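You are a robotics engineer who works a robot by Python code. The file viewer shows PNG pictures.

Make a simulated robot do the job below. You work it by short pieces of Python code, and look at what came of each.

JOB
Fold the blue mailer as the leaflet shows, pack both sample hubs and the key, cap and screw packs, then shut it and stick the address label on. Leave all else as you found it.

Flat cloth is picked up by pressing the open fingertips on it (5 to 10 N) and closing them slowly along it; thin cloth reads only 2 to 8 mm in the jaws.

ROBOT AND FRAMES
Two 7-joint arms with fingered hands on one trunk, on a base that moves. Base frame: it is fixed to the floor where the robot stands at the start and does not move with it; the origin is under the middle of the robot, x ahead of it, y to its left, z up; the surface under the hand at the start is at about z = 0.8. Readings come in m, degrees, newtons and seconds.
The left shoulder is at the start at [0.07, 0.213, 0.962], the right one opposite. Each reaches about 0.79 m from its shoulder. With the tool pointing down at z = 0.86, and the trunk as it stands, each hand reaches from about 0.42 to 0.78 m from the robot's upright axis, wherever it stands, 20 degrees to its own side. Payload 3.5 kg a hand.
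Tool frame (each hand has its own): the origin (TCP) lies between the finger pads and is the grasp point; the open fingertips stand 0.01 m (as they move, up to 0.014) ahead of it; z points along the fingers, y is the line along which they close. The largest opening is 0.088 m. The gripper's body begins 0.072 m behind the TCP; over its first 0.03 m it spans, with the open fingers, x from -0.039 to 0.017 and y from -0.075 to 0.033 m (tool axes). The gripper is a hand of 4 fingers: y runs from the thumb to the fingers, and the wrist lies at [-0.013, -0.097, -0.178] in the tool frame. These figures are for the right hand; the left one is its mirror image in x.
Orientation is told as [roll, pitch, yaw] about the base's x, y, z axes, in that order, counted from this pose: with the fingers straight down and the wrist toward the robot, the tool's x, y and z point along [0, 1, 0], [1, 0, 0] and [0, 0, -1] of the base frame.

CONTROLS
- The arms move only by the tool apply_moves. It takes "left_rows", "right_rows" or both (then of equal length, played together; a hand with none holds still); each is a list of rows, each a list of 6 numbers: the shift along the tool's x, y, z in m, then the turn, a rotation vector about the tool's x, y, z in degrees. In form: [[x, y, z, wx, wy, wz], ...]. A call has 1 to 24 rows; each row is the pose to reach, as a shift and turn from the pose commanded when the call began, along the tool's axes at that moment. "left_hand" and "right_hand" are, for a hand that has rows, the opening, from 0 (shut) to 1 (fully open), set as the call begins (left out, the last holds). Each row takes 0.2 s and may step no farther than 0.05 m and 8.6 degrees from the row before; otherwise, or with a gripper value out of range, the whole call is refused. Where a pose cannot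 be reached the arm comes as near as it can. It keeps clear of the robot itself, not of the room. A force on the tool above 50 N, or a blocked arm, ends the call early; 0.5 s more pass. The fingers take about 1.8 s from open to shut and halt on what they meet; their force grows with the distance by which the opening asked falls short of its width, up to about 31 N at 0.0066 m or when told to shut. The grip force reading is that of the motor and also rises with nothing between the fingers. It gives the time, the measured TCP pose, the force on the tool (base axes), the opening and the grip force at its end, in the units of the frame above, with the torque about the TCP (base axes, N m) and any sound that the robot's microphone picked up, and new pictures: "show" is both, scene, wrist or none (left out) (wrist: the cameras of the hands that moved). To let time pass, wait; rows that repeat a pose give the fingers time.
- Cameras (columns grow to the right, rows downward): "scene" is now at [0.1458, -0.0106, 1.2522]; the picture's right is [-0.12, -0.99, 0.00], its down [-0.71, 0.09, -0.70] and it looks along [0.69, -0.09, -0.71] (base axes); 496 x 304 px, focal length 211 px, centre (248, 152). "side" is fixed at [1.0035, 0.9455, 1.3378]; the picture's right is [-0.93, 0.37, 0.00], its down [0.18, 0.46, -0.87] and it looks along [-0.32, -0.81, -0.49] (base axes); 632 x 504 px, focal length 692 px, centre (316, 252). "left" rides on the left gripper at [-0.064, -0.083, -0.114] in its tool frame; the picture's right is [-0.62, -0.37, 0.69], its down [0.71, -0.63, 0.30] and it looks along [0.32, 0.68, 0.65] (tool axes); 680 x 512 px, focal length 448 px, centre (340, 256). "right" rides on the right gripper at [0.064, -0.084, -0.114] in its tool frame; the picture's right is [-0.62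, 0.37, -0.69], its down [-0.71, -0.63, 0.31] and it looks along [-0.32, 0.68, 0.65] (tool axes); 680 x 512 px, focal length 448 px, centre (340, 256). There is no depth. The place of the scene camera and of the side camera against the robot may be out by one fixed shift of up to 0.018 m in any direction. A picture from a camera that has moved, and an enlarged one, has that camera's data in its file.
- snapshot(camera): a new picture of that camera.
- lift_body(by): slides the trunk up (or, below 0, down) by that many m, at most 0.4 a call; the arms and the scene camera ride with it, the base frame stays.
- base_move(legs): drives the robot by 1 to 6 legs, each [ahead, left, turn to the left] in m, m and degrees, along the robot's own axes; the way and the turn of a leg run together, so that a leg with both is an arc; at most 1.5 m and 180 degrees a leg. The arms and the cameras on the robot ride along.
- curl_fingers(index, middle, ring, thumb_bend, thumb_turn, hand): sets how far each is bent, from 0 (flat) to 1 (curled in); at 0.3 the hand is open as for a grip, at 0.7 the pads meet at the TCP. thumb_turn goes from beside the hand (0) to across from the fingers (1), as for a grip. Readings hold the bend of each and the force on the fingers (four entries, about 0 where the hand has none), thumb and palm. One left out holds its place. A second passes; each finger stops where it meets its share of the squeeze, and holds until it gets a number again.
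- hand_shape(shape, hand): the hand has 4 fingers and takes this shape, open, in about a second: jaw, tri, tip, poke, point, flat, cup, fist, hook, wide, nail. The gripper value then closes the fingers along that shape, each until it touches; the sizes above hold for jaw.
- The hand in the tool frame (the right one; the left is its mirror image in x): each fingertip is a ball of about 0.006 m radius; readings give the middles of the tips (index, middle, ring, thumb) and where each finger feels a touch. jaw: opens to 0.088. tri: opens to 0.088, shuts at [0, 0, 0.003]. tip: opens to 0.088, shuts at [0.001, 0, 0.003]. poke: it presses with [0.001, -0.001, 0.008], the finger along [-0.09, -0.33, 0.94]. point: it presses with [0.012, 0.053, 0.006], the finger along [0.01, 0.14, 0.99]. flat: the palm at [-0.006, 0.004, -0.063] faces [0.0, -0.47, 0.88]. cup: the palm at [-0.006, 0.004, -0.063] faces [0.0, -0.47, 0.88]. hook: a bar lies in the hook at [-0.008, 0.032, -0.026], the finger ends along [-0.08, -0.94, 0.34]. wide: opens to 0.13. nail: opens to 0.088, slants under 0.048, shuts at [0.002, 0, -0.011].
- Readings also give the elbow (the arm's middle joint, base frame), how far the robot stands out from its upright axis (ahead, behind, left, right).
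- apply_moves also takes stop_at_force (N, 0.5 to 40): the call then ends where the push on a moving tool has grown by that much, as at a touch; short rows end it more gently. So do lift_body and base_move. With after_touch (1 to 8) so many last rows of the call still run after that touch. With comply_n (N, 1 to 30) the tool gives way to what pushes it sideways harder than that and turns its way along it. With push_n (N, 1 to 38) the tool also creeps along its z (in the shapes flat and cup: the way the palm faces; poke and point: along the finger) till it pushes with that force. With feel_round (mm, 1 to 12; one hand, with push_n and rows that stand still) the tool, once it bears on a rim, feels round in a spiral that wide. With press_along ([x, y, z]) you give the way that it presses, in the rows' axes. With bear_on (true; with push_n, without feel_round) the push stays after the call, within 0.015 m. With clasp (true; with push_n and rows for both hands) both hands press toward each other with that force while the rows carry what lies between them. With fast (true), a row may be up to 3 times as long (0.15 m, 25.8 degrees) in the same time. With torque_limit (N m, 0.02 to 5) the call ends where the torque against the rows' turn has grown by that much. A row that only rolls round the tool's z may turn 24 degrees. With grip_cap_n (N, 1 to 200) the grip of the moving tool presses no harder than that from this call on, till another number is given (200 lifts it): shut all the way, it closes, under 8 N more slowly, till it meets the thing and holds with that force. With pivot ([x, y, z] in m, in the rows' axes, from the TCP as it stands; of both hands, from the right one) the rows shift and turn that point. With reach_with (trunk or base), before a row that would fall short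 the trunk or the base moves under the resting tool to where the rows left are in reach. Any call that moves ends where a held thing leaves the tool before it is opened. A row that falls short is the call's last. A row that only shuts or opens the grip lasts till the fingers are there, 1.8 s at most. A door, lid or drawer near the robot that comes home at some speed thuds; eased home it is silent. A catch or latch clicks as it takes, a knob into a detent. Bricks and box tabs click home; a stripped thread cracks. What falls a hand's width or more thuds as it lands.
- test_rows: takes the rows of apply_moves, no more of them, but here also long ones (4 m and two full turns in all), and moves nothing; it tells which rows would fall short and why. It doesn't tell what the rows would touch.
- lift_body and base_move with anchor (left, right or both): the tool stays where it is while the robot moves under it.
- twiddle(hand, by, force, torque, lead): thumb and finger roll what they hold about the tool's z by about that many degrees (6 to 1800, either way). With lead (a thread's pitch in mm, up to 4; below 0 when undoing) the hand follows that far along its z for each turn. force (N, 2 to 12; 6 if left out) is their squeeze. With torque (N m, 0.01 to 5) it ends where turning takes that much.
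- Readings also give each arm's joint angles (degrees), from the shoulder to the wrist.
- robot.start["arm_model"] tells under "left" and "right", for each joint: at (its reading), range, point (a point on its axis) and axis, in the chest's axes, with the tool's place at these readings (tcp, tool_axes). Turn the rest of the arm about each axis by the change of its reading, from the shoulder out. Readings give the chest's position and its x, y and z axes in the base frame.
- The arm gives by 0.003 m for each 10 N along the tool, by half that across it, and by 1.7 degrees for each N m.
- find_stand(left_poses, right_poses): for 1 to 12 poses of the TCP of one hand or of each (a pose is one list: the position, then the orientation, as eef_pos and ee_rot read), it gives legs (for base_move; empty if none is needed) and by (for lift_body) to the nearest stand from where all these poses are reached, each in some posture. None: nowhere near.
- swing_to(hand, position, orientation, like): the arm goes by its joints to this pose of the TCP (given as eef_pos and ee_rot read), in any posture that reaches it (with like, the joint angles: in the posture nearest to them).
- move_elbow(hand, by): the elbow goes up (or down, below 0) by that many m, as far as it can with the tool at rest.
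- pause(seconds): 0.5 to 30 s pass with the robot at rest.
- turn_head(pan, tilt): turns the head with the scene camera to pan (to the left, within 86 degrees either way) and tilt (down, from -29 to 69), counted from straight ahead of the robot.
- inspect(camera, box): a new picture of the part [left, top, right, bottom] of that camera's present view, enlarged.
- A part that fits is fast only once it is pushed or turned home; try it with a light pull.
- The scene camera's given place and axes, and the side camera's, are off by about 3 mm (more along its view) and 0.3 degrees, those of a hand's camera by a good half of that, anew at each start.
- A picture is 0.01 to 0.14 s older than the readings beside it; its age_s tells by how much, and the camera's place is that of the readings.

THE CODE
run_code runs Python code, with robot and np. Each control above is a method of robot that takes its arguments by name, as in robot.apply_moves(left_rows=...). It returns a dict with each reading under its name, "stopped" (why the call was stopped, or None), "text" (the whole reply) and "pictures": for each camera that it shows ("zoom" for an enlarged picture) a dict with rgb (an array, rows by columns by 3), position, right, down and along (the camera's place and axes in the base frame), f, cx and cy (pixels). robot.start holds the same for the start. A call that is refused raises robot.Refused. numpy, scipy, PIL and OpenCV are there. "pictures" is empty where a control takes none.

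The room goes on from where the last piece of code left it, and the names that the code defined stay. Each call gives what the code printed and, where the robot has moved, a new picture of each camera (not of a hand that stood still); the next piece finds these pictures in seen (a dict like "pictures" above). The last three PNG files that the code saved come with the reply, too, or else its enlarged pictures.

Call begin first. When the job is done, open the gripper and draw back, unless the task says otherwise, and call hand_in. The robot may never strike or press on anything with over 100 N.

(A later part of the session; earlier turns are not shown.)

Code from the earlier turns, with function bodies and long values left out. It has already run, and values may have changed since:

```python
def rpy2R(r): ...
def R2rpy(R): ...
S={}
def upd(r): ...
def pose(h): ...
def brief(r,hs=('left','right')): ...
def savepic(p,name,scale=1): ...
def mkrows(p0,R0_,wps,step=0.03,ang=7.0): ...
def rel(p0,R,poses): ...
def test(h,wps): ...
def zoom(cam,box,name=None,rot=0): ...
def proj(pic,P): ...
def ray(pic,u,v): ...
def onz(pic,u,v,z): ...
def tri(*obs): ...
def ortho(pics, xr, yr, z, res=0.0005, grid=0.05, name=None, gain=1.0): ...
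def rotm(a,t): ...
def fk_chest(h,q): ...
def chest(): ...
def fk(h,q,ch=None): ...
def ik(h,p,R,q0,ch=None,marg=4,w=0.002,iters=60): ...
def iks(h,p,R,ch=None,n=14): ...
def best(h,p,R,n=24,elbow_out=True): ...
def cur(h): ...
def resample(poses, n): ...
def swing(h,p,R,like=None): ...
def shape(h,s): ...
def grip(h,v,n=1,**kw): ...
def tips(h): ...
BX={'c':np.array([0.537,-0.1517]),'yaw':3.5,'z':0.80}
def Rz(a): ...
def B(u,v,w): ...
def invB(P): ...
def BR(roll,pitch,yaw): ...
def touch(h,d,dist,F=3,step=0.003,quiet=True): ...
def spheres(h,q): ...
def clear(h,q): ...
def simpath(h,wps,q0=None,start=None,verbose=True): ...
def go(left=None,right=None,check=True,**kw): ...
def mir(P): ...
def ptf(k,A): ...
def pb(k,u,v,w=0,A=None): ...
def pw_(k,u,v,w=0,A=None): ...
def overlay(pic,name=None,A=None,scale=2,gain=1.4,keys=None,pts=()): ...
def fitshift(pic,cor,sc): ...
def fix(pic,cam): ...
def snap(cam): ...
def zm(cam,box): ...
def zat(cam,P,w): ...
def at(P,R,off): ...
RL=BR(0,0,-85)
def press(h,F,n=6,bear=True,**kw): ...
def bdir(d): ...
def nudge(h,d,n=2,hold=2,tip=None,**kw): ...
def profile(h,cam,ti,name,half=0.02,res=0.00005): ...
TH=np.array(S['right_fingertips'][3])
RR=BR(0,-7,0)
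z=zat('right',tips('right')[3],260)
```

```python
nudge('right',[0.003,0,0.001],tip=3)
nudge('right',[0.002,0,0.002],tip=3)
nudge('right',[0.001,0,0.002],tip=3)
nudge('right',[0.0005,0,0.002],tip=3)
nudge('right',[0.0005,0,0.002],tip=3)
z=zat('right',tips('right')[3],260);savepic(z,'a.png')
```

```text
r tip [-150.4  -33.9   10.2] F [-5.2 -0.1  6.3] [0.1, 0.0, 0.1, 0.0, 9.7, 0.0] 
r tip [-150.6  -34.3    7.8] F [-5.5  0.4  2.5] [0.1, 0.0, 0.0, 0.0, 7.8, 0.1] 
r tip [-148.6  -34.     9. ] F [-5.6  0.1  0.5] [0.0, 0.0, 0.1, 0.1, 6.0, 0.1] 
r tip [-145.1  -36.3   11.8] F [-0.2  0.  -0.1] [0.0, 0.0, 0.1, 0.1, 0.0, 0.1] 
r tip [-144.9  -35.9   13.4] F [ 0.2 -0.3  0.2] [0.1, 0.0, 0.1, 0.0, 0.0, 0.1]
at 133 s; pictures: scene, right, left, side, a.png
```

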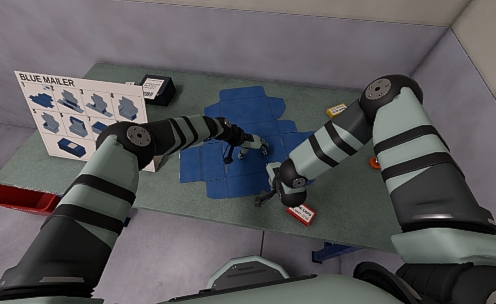

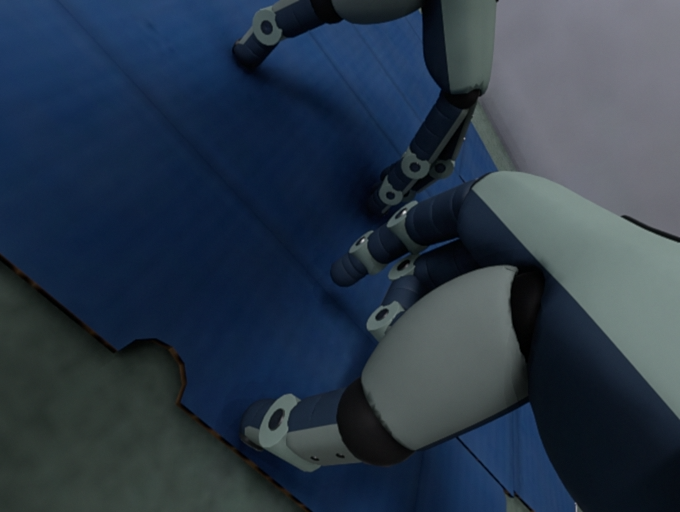

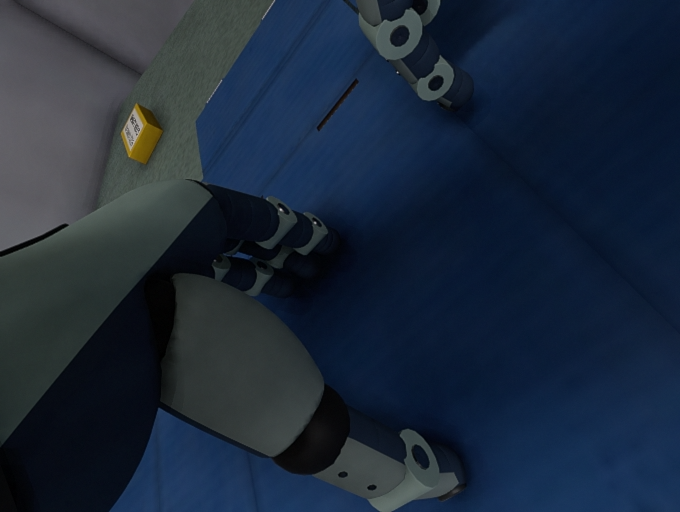

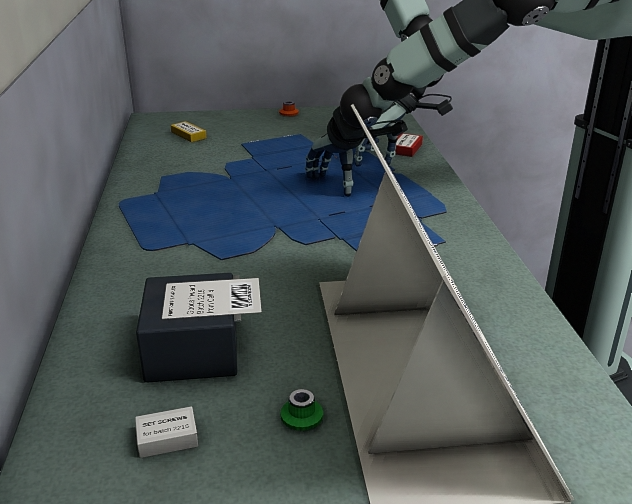

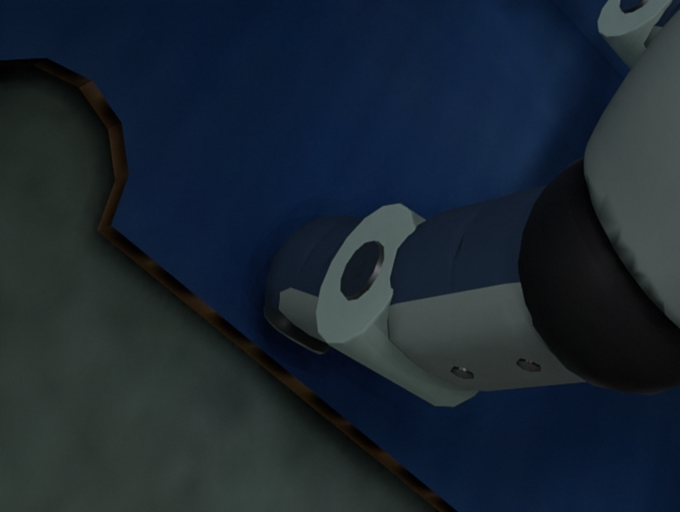

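```python
go(right=[at(B(-0.15,-0.045,0.07),RR,TH)],meas=True,quiet=True)
shape('right','poke');grip('right',0.0,2);print(S['right_fingertips'])
IX=np.array(S['right_fingertips'][0])
def RB(axis,a): return rotm(bdir(axis),np.radians(a))
for yaw in (60,90):
  base=BR(0,-10,yaw)
  w=[at(B(-0.165,-0.05,0.07),RB([0,1,0],15)@base,IX),at(B(-0.16,-0.05,0.006),RB([0,1,0],15)@base,IX),at(B(-0.16,-0.05,0.006),RB([0,1,0],-30)@base,IX),at(B(-0.10,-0.05,0.06),RB([0,1,0],-30)@base,IX)]
  simpath('right',w);print(test('right',w))
overlay(snap('right'),'b.png',scale=1.6)
overlay(zm('scene',[165,80,345,210]),'a.png',scale=2.4)
```

```text
[[0.002, 0.0001, 0.003], [-0.008, -0.0027, -0.039], [-0.0212, -0.0064, -0.0462], [0.0049, -0.0024, -0.0337]]
right sim err 0.000 jointmargin 12 {'rwall': 0.115, 'bwall': 0.496, 'leaf': 0.405, 'table': 0.023} [  86.   52.   27.  118.  -43.   16. -142.]
every row is in reach
right fingertips at the last pose, as now bent (base frame): [[0.443, -0.209, 0.861], [0.426, -0.224, 0.898], [0.432, -0.234, 0.908], [0.419, -0.217, 0.889]]
right sim err 0.000 jointmargin 13 {'rwall': 0.138, 'bwall': 0.445, 'leaf': 0.404, 'table': 0.045} [ 104.   43.   17.  113.  -26.   -1. -142.]
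every row is in reach
right fingertips at the last pose, as now bent (base frame): [[0.443, -0.209, 0.861], [0.432, -0.22, 0.902], [0.44, -0.224, 0.914], [0.423, -0.22, 0.891]]
at 140 s; pictures: scene, right, side, b.png, a.png
```

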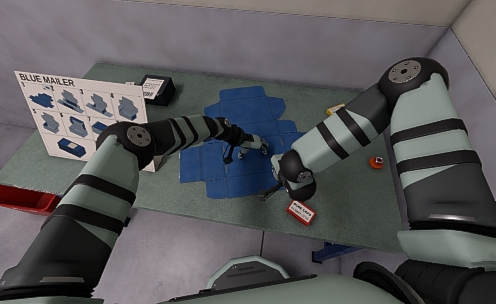

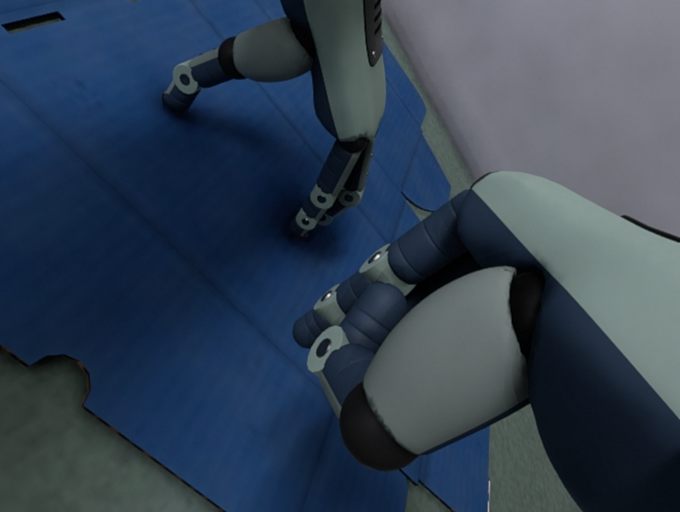

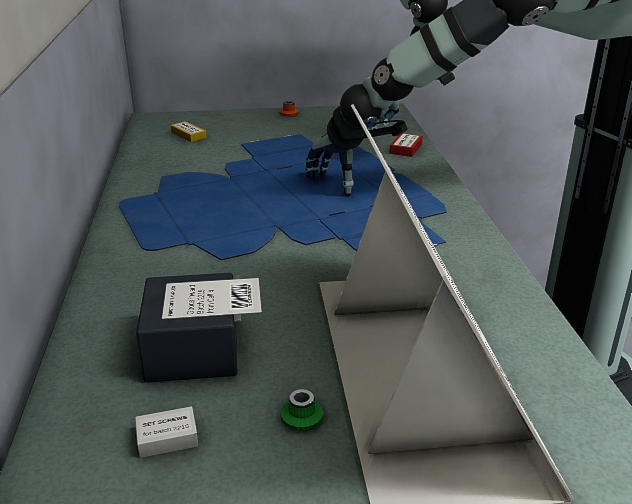

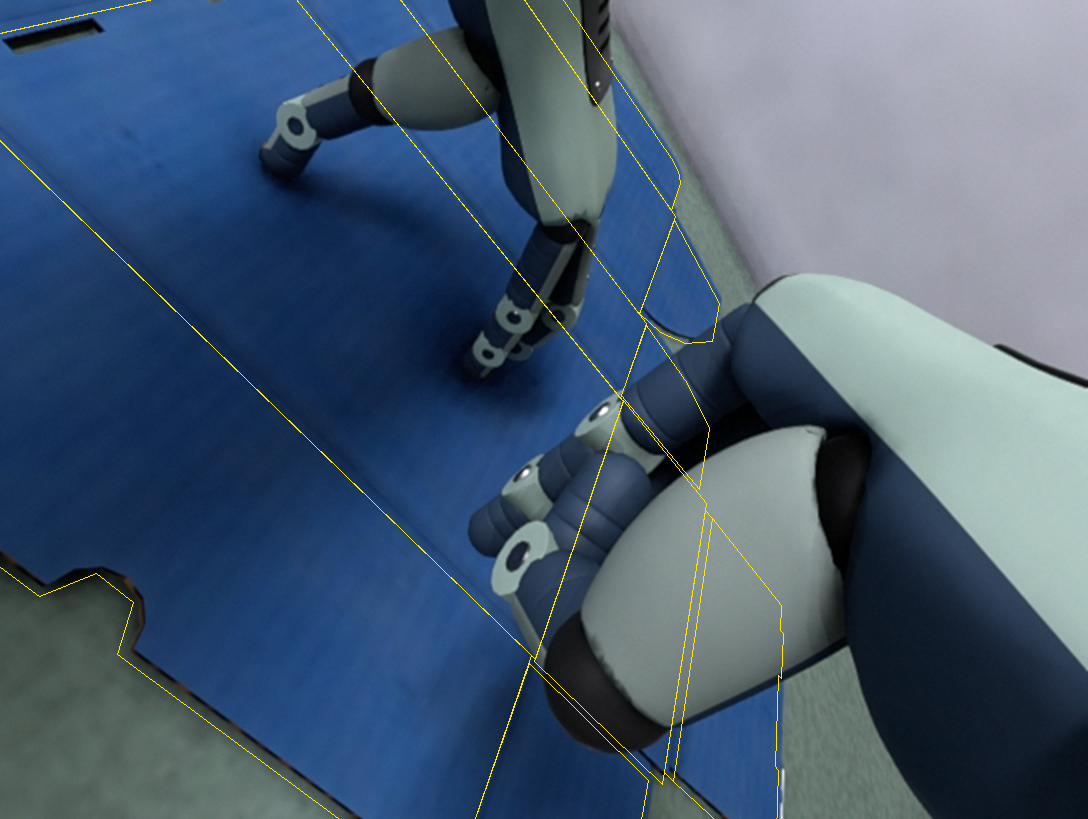

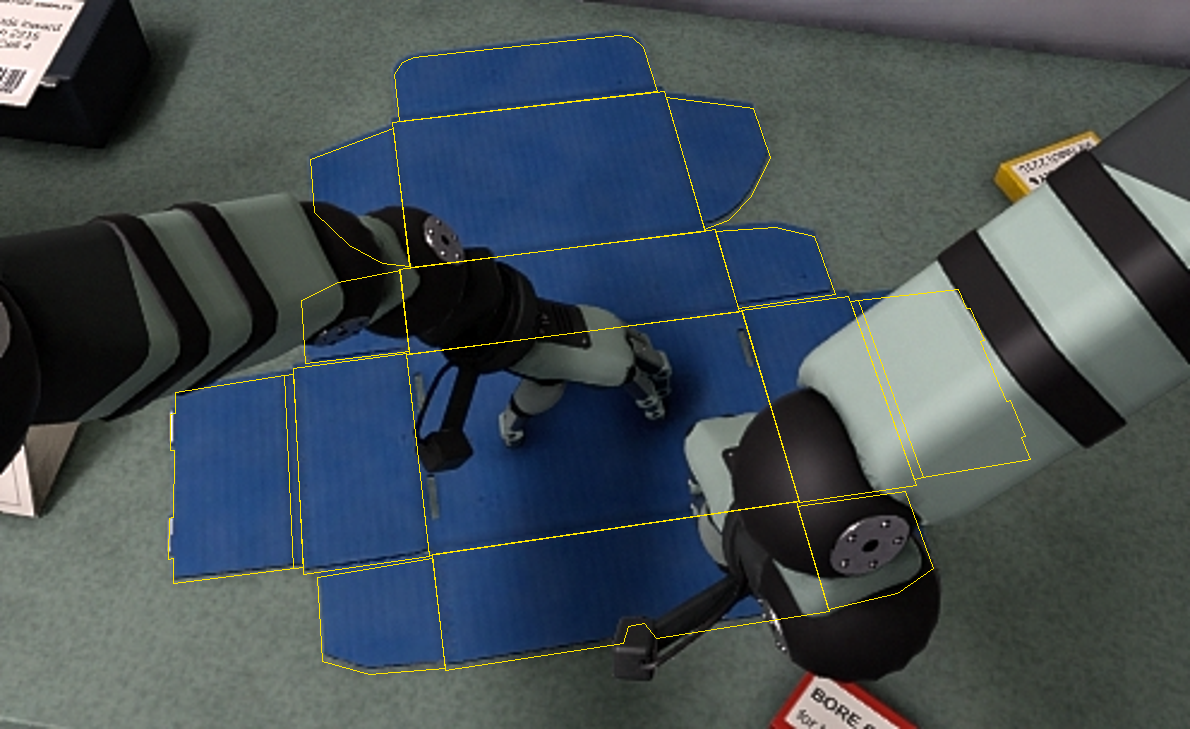

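```python
BX['c']=BX['c']+[0.003,0.0]
base=BR(0,-10,90)
R1=RB([0,1,0],15)@base
go(right=[at(B(-0.165,-0.06,0.07),RB([0,1,0],0)@base,IX),at(B(-0.165,-0.045,0.03),R1,IX),at(B(-0.165,-0.045,0.012),R1,IX)],meas=True)
touch('right',[0,0,-1],0.012,F=1.8,step=0.001)
nudge('right',[0,0,-0.0012],tip=0)
for i in range(7):
    r=nudge('right',[0.002,0,0],tip=0)
    if abs(r['right_mean force'][0])>3.5: break
z=zat('right',tips('right')[0],260);savepic(z,'a.png')
```

```text
t 146.3 stopped: None
  right [0.3837, -0.2085, 0.8147] [15.3, -9.6, 91.6] F [0.0, 0.1, 0.2] gap 0.0 ff [0.0, 0.0, 0.1, 0.0, 0.0, 0.0] q [97.0, 31.1, 19.6, 94.1, -17.0, -33.3, -101.1]
   right joints allow a turn about the tool's z of: [320.0, -120.0] | stops so far: 1
r tip [-163.1  -46.9    6.7] F [-0.1 -0.4  3.3] [3.9, 0.0, 0.1, 0.0, 0.0, 0.0] 
r tip [-160.2  -44.6    7.2] F [-0.8 -1.1  3.8] [3.7, 0.0, 0.0, 0.0, 0.1, 0.1] 
r tip [-158.1  -43.8    5.9] F [-1.3 -0.2  3.1] [2.7, 0.1, 0.0, 0.0, 0.0, 0.0] 
r tip [-157.   -47.5    4.9] F [-1.1  0.1  1.2] [1.5, 0.0, 0.0, 0.1, 0.0, 0.0] 
r tip [-156.1  -47.4    6.2] F [-2.7  0.1  1.1] [3.7, 0.0, 0.0, 0.0, 0.0, 0.0] 
r tip [-156.8  -47.1    5.2] F [-6.5 -0.7  2.7] [8.5, 0.1, 0.0, 0.0, 0.0, 0.0]
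at 158 s; pictures: scene, right, side, a.png
```

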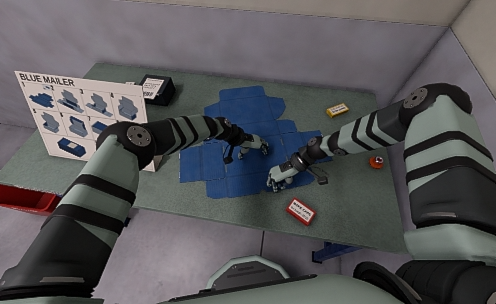

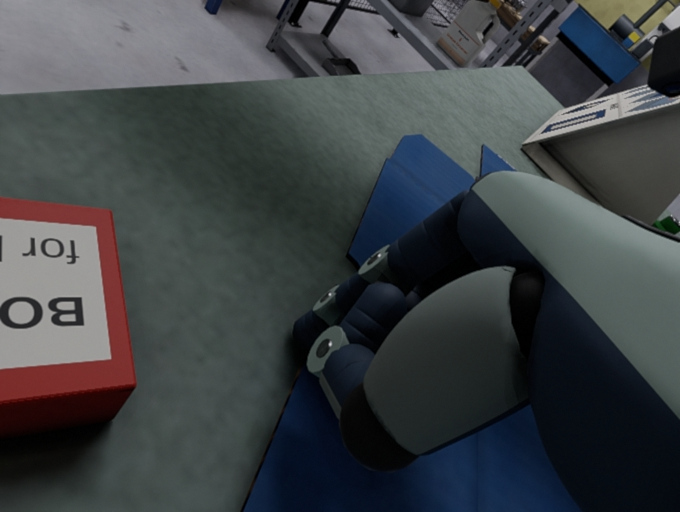

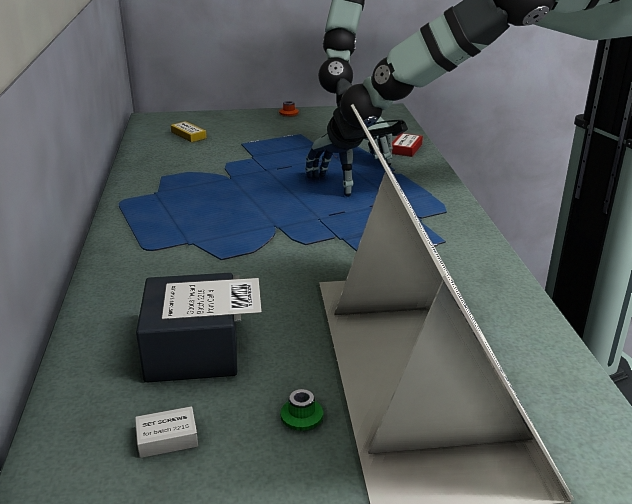

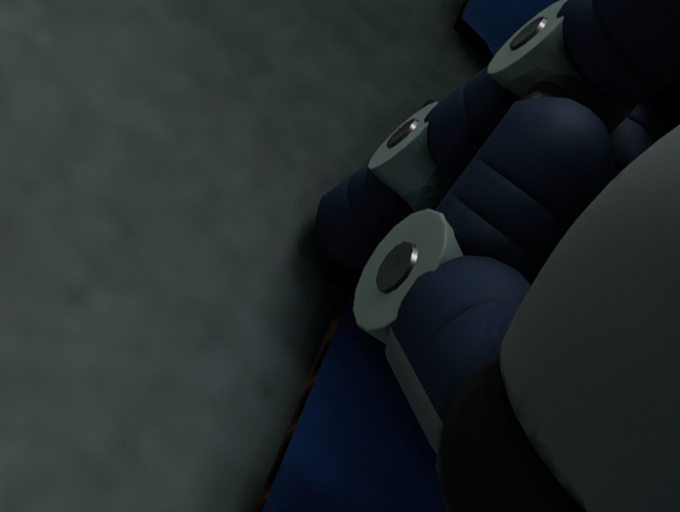

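```python
def report(r,h,tip):
    F=np.array(r.get(h+'_mean force',r[h+'_contact_force']))@Rz(BX['yaw']);t=invB(tips(h))
    ex=[l for l in r['text'].split('\n') if not any(l.startswith(k) for k in ('left_','right_','clock','trunk travel','robot x','stands out','chest','head pan','stops so far')) and 'joints allow' not in l]
    print(h[0],'tip',np.round((t[tip] if tip is not None else t[[0,3]].ravel())*1000,1),'F',np.round(F,1),r[h+'_finger forces'],' | '.join(ex))
def roll(h,axis,a,off,d=(0,0,0),tip=0,ang=4,hold=2,**kw):
    p,R=cur(h);T=p+R@off;n=int(np.ceil(abs(a)/ang))
    w=[at(T+bdir(d)*i/n,RB(axis,a*i/n)@R,off) for i in range(1,n+1)]
    r=go(**{h:w},hold=hold,quiet=True,**kw);report(r,h,tip);return r
for i in range(3):
    r=roll('right',[0,1,0],-15,IX)
z=zat('right',tips('right')[0],260);savepic(z,'a.png')
```

```text
r tip [-156.1  -45.6    5.1] F [-6.6 -1.   0.8] [7.4, 0.0, 0.0, 0.0, 0.0, 0.0] 
r tip [-157.   -45.2    6.4] F [-6.3  0.   3.3] [8.1, 0.1, 0.1, 0.0, 0.0, 0.0] 
r tip [-157.6  -43.9    7.1] F [-7.2  0.6  3. ] [9.0, 0.0, 0.0, 0.0, 0.0, 0.0]
at 166 s; pictures: scene, right, side, a.png
```

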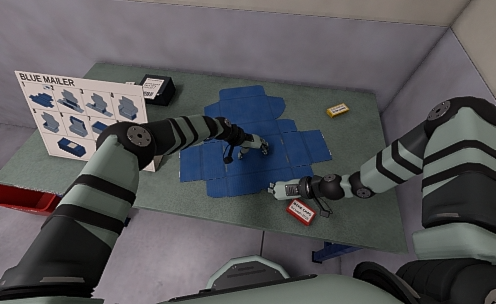

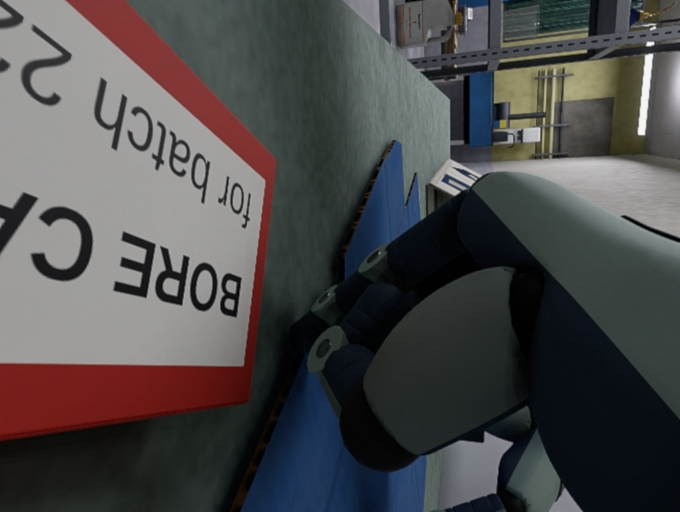

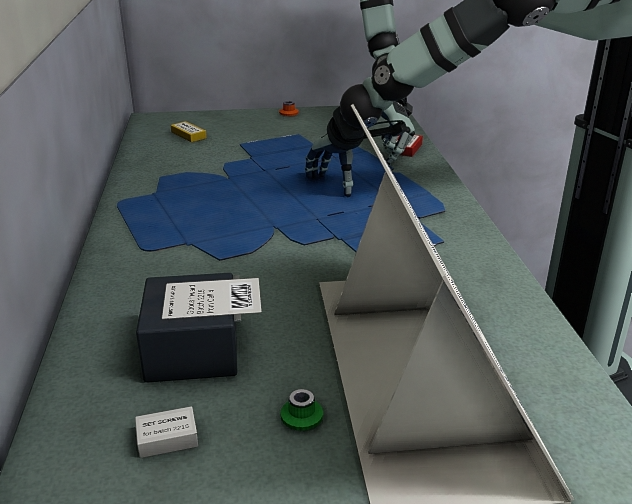

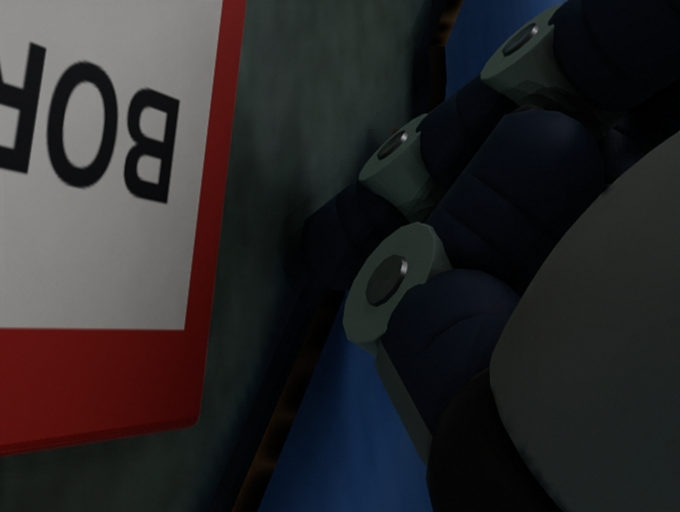

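```python
p,R=cur('right');T0=invB(p+R@IX);print(T0)
hu=-0.077+0.002;r0=np.hypot(T0[0]-hu,T0[2]-0.0015);a0=np.arctan2(T0[2]-0.0015,hu-T0[0])
for a in (4,8,14,22,30,38):
    an=a0+np.radians(a)
    r=go(right=[at(B(hu-r0*np.cos(an),T0[1],0.0015+r0*np.sin(an)),R,IX)],step=0.004,hold=2,quiet=True);report(r,'right',0)
```

```text
[-0.1541 -0.0469  0.0043]
r tip [-153.6  -47.5   11.4] F [-0.4  0.5  0.1] [0.0, 0.0, 0.0, 0.0, 0.0, 0.1] 
r tip [-152.1  -46.2   18.6] F [0.6 0.4 0.3] [0.0, 0.0, 0.1, 0.1, 0.1, 0.1] 
r tip [-150.4  -46.1   25.3] F [-0.4  0.   0.2] [0.0, 0.0, 0.0, 0.0, 0.1, 0.0] 
r tip [-147.4  -46.4   37.2] F [ 0.4 -0.2  0.1] [0.0, 0.0, 0.0, 0.0, 0.0, 0.0] 
r tip [-142.7  -46.1   46.4] F [-0.4  0.1  0. ] [0.0, 0.0, 0.1, 0.1, 0.1, 0.1] 
r tip [-134.8  -45.    55.4] F [ 0.  -0.3  0.2] [0.1, 0.0, 0.0, 0.1, 0.0, 0.0]
at 177 s; pictures: scene, right, left, side
```

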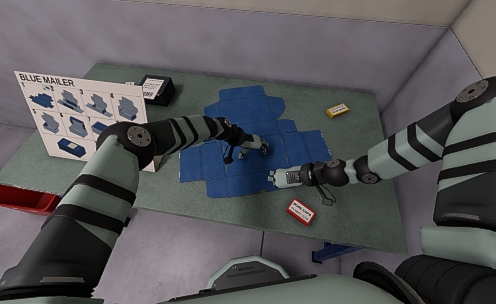

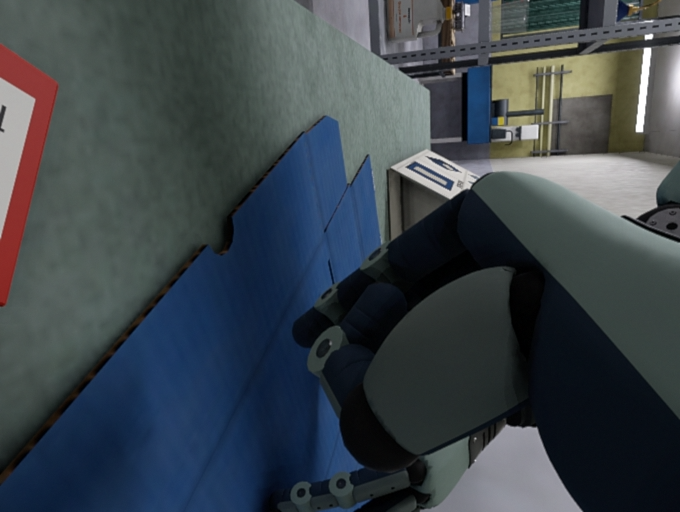

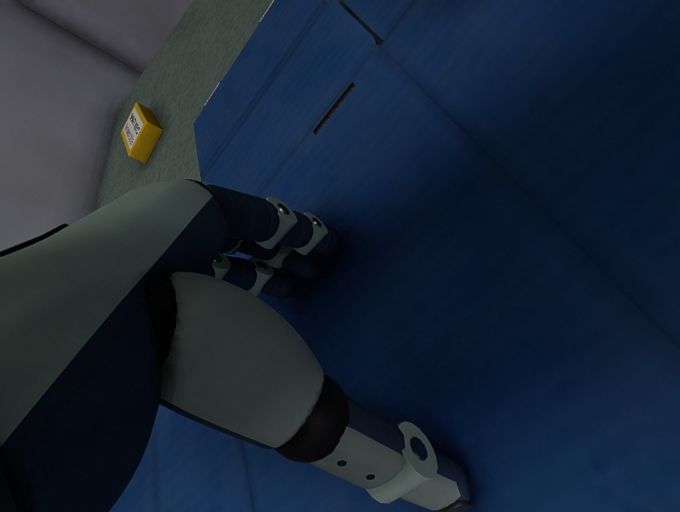

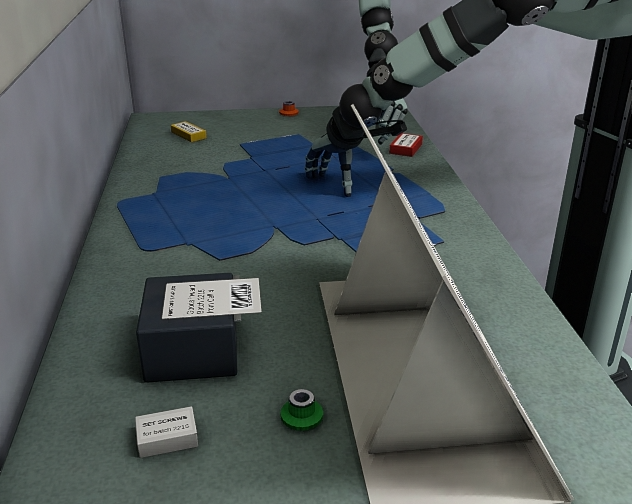

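```python
go(right=[at(B(-0.15,-0.06,0.07),BR(0,0,20),IX)],meas=True,quiet=True)
shape('right','nail');grip('right',0.45,3);print(S['right_fingertips'])
r=upd(robot.curl_fingers(index=0.92,hand='right'));print(S['right_fingertips'],S['right_bend'])
TH=np.array(S['right_fingertips'][3])
RR=BR(0,0,0)
go(right=[at(B(-0.166,-0.045,0.03),RR,TH)],meas=True,quiet=True)
press('left',22,n=6)
overlay(snap('right'),'b.png',scale=1.6)
overlay(zm('scene',[165,80,345,210]),'a.png',scale=2.4)
```

```text
[[0.0006, 0.0254, -0.0101], [-0.0085, -0.0029, -0.04], [-0.0214, -0.0061, -0.0461], [0.0, -0.0263, -0.0108]]
[[0.0038, -0.0066, -0.0301], [-0.0085, -0.0029, -0.04], [-0.0214, -0.0061, -0.0461], [0.0, -0.0263, -0.0108]] [0.88, 0.93, 0.95, 0.4, 1.0]
t 188.8 stopped: None
  left [0.535, -0.1444, 0.8101] [0.8, -1.5, -81.2] F [-0.6, 1.7, 22.3] gap 0.0761 ff [0.0, 17.9, 0.0, 0.1, 4.8, 0.0] q [85.0, -3.6, 40.6, 54.1, 2.7, -25.6, -87.9]
   left joints allow a turn about the tool's z of: [20.0, -100.0] | stops so far: 1
at 190 s; pictures: scene, right, left, side, b.png, a.png
```

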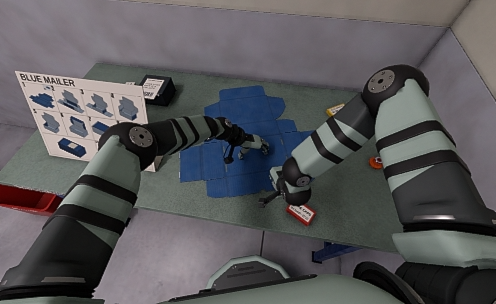

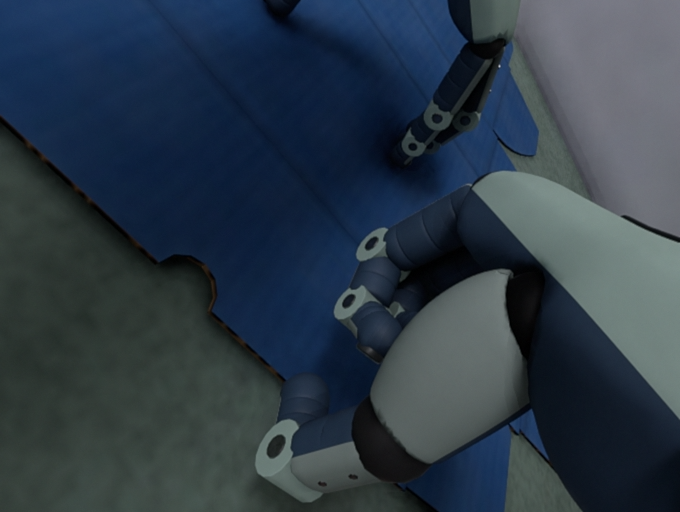

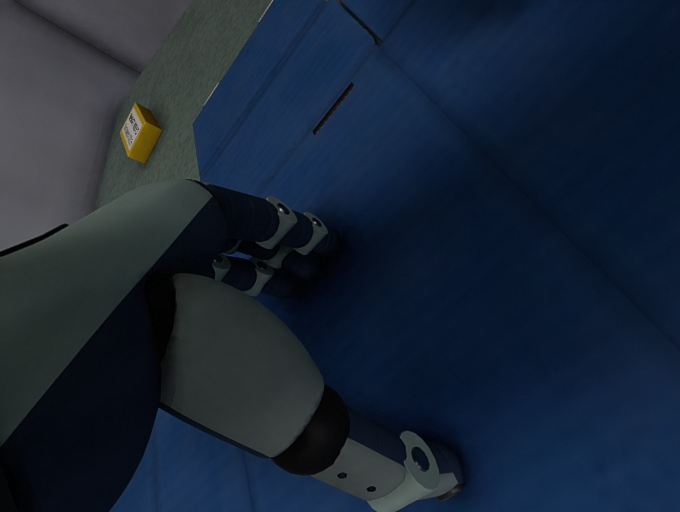

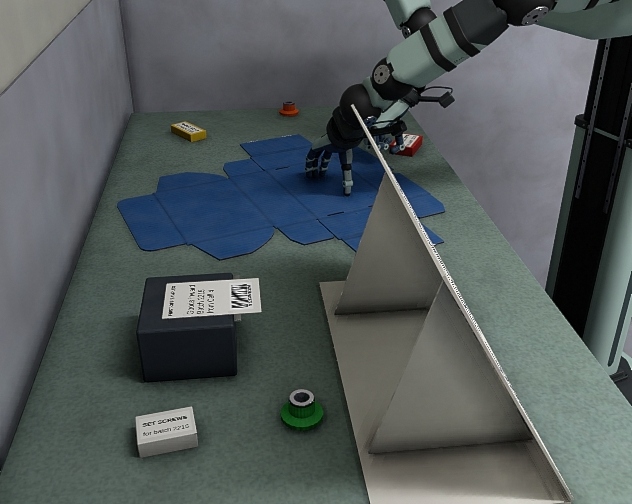

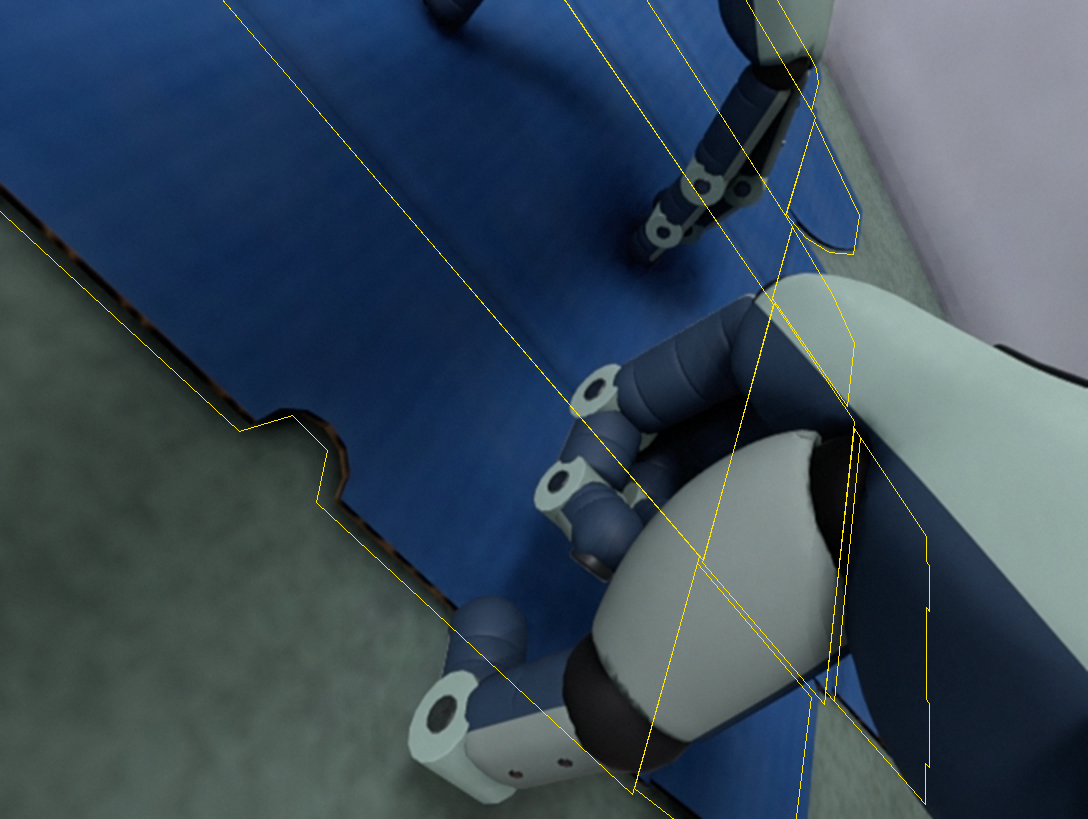

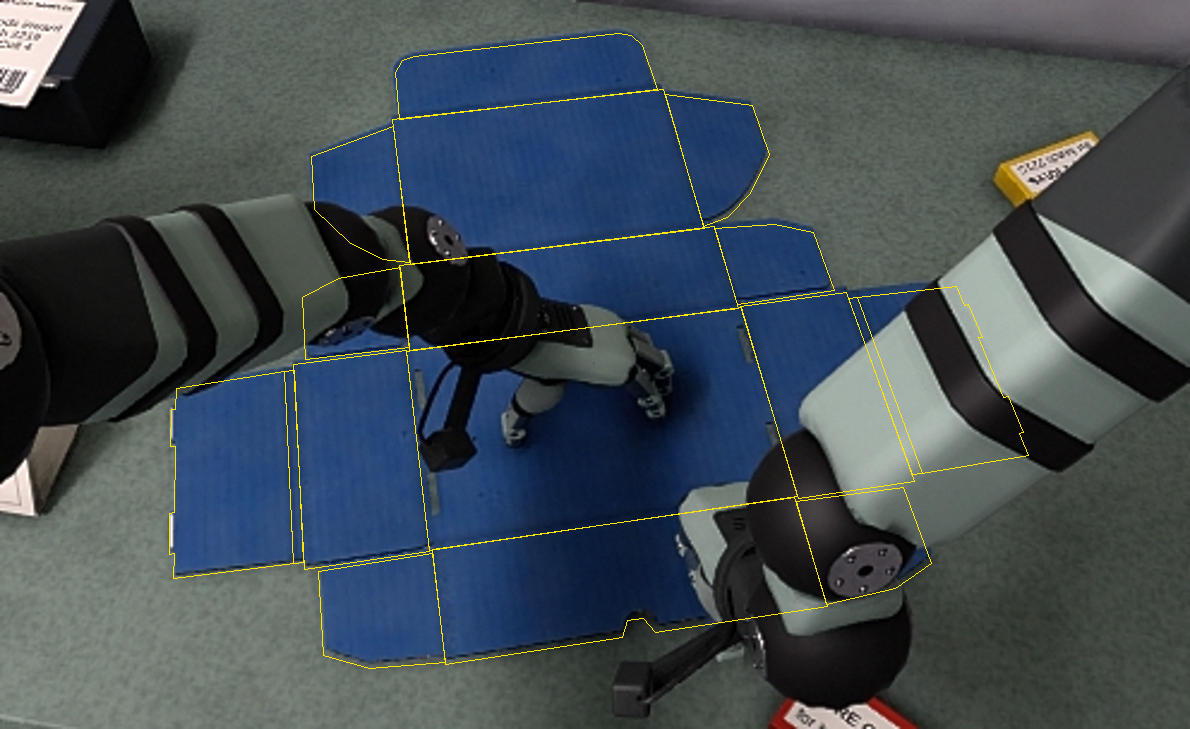

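```python
BX['c']=BX['c']+[0.003,0.0];BX['yaw']=4.3
go(right=[at(B(-0.166,-0.045,0.011),RR,TH)],meas=True,quiet=True)
touch('right',[0,0,-1],0.010,F=1.8,step=0.001)
nudge('right',[0,0,-0.002],tip=3)
for i in range(9):
    r=nudge('right',[0.002,0,0],tip=3)
    if abs(r['right_mean force'][0])>6.5: break
z=zat('right',tips('right')[3],260);overlay(z,'a.png',keys=[],scale=1.2,gain=2)
```

```text
r tip [-166.3  -46.9    6.9] F [-0.6  0.2  4.8] [0.0, 0.0, 0.1, 0.0, 4.8, 0.0] 
r tip [-165.3  -46.1    6.7] F [-1.8  0.2  5.9] [0.0, 0.1, 0.0, 0.0, 5.7, 0.0] 
r tip [-163.   -46.5    7.2] F [-2.3 -0.2  5.7] [0.1, 0.0, 0.1, 0.1, 5.5, 0.0] 
r tip [-161.7  -45.5    6.8] F [-1.  -0.   3.2] [0.0, 0.0, 0.0, 0.0, 2.8, 0.0] 
r tip [-159.4  -45.4    7.7] F [-1.8 -0.3  5.4] [0.0, 0.1, 0.1, 0.0, 5.5, 0.0] 
r tip [-159.   -46.7    7. ] F [-2.5  0.2  3.6] [0.0, 0.1, 0.0, 0.0, 4.4, 0.1] 
r tip [-157.9  -46.5    6.9] F [-4.4 -0.1  6. ] [0.0, 0.0, 0.0, 0.0, 8.3, 0.0] 
r tip [-156.7  -46.8    6.7] F [-5.9 -0.2  7.4] [0.0, 0.0, 0.0, 0.0, 10.5, 0.0] 
r tip [-156.2  -47.     5.5] F [-8.3  0.5  8.4] [0.0, 0.0, 0.0, 0.0, 13.8, 0.0]
at 206 s; pictures: scene, right, side, a.png
```

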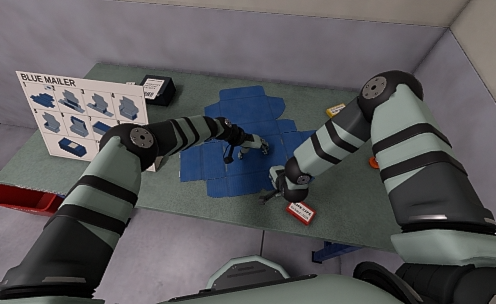

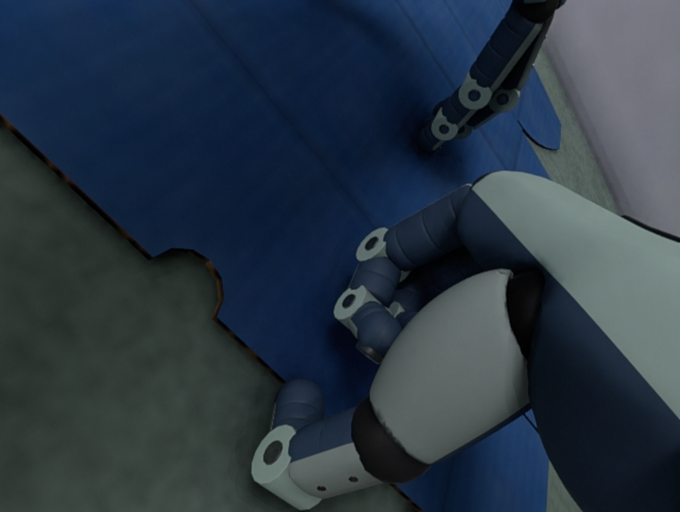

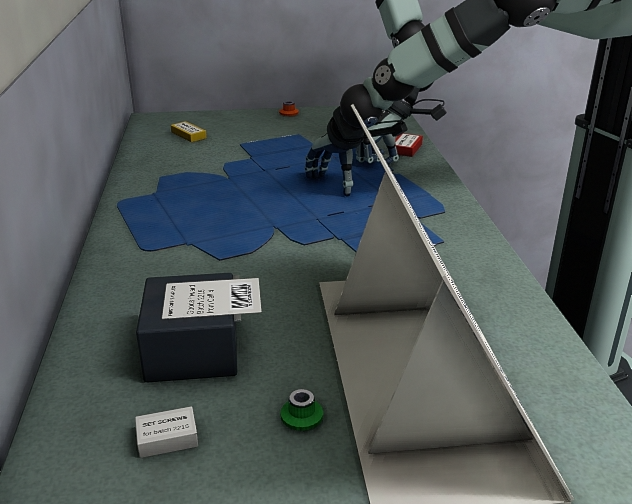

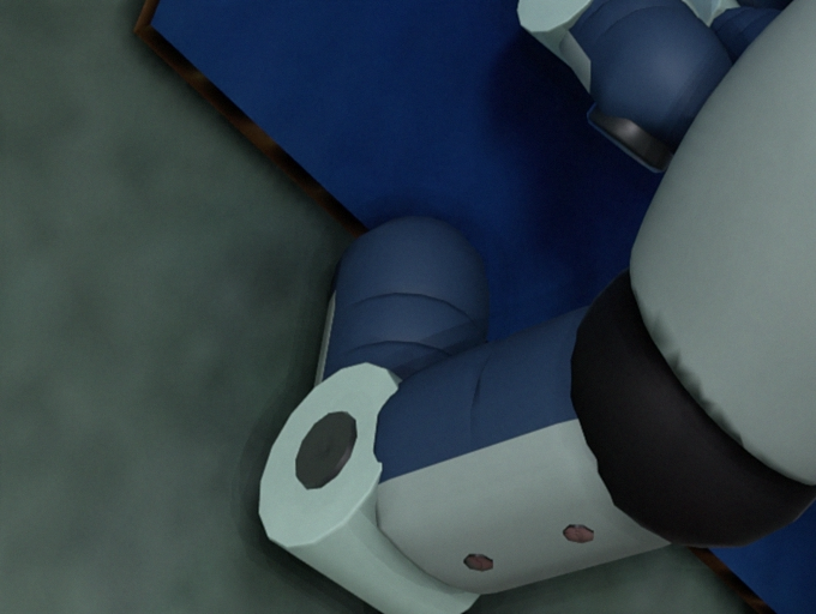

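```python
r=roll('right',[0,1,0],-12,TH,d=(0,0,0.002),tip=3)
for i in range(12):
    fx=(np.array(r['right_mean force'])@Rz(BX['yaw']))[0]
    if fx>-1 : break
    r=nudge('right',[np.clip((7+fx)*0.0006,-0.0005,0.0015),0,0.0015],tip=3)
z=zat('right',tips('right')[3],260);overlay(z,'a.png',keys=[],scale=1.2,gain=2)
```

```text
r tip [-159.   -46.     6.6] F [-8.5 -0.4  4.2] [0.0, 0.0, 0.0, 0.1, 12.5, 0.1] 
r tip [-159.4  -44.8    6.3] F [-8.1  0.   1.2] [0.0, 0.0, 0.1, 0.0, 8.7, 0.0] 
r tip [-159.3  -44.6    7.3] F [-6.6 -0.4 -0.4] [0.0, 0.0, 0.0, 0.0, 7.0, 0.0] 
r tip [-159.9  -45.2    9.6] F [-5.9 -0.7 -1. ] [0.0, 0.0, 0.0, 0.1, 5.9, 0.0] 
r tip [-158.8  -44.9   11.7] F [-6.9 -1.  -1.4] [0.0, 0.0, 0.1, 0.0, 7.3, 0.1] 
r tip [-159.1  -44.5   11.7] F [-7.6 -0.5 -1. ] [0.1, 0.1, 0.1, 0.1, 7.4, 0.1] 
r tip [-157.3  -46.1   13.1] F [-7.9 -0.4 -1.2] [0.0, 0.1, 0.0, 0.1, 7.5, 0.0] 
r tip [-158.   -45.2   15.7] F [-6.7 -0.3 -0.9] [0.0, 0.0, 0.0, 0.0, 6.5, 0.0] 
r tip [-157.9  -46.1   15.7] F [-5.9 -0.3 -1.5] [0.1, 0.1, 0.1, 0.1, 6.0, 0.1] 
r tip [-158.1  -45.2   17.3] F [-7.4 -0.6 -1.4] [0.1, 0.0, 0.0, 0.0, 7.3, 0.0] 
r tip [-158.4  -45.3   18.3] F [-7.   0.2 -1.2] [0.0, 0.0, 0.0, 0.0, 5.9, 0.0] 
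r tip [-158.1  -45.6   19.6] F [-6.  -0.1 -1.6] [0.0, 0.0, 0.0, 0.1, 5.5, 0.1] 
r tip [-158.8  -45.5   21.1] F [-6.  -0.1 -1.3] [0.0, 0.1, 0.0, 0.0, 5.6, 0.1]
at 223 s; pictures: scene, right, side, a.png
```

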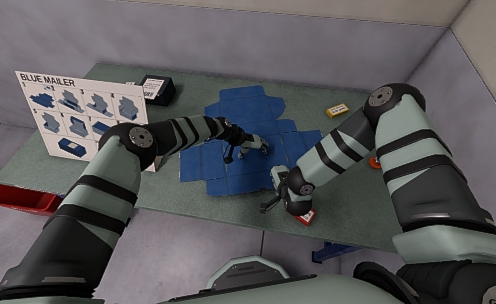

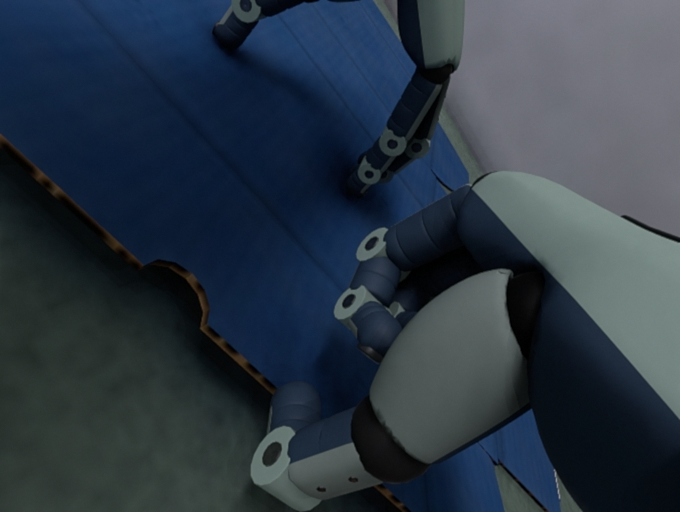

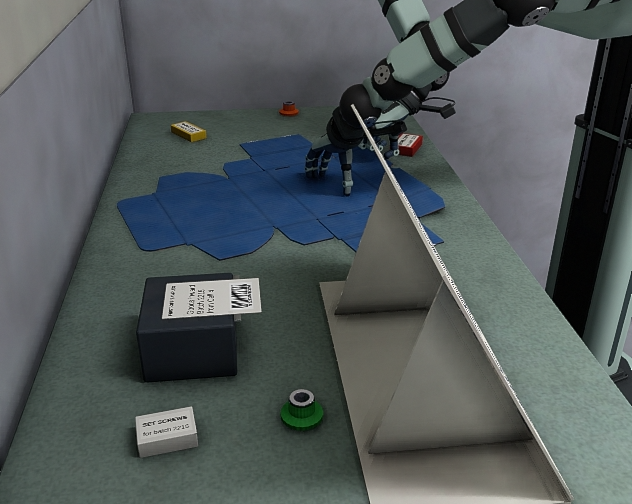

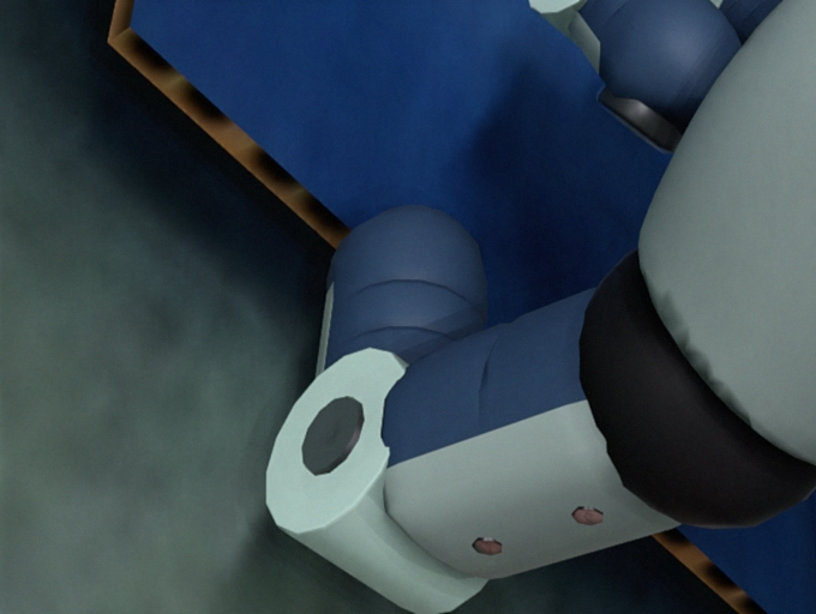

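```python
def arcstep(h,ti,hinge,out,da,Frad,r,gain=0.0005,show=True):
    """hinge: box pt on crease; out: unit horizontal outward dir (box); tangential step da (m)"""
    T=invB(tips(h)[ti]);out=np.array(out,float);d=T-np.array(hinge);x=d@out;z=d[2]-0.003
    an=np.arctan2(z,x);er=out*np.cos(an)+np.array([0,0,np.sin(an)]);et=-out*np.sin(an)+np.array([0,0,np.cos(an)])
    F=np.array(r.get(h+'_mean force',r[h+'_contact_force']))@Rz(BX['yaw']);fr=F@er;ft=-F@et
    if show: print('   ang %.0f r %.1f Frad %.1f Ftan %.1f'%(np.degrees(an),1000*np.hypot(x,z),fr,ft))
    if fr<0.8 and ft<0.5: return None
    dr=np.clip((fr-Frad)*gain,-0.0015,0.001)-da*da/2/np.hypot(x,z)
    return nudge(h,et*da+er*dr,tip=ti)
for i in range(9):
    r2=arcstep('right',3,[-0.077,0,0.0015],[-1,0,0],0.003,6,r)
    if r2 is None: break
    r=r2
z=zat('right',tips('right')[3],260);overlay(z,'a.png',keys=[],scale=1.2,gain=2)
```

```text
ang 11 r 83.5 Frad 5.6 Ftan 2.5
r tip [-156.1  -45.7   24.7] F [-7.3 -0.2 -1.7] [0.0, 0.1, 0.1, 0.0, 7.0, 0.1] 
   ang 14 r 81.7 Frad 6.7 Ftan 3.4
r tip [-154.9  -46.1   26.7] F [-7.6 -0.3 -1.6] [0.0, 0.1, 0.0, 0.0, 7.3, 0.0] 
   ang 16 r 81.0 Frad 6.9 Ftan 3.6
r tip [-147.3  -46.5   33.5] F [-0.4  0.   0.2] [0.0, 0.1, 0.1, 0.1, 0.0, 0.1] 
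   ang 22 r 76.0 Frad 0.4 Ftan -0.1
at 229 s; pictures: scene, right, side, a.png
```

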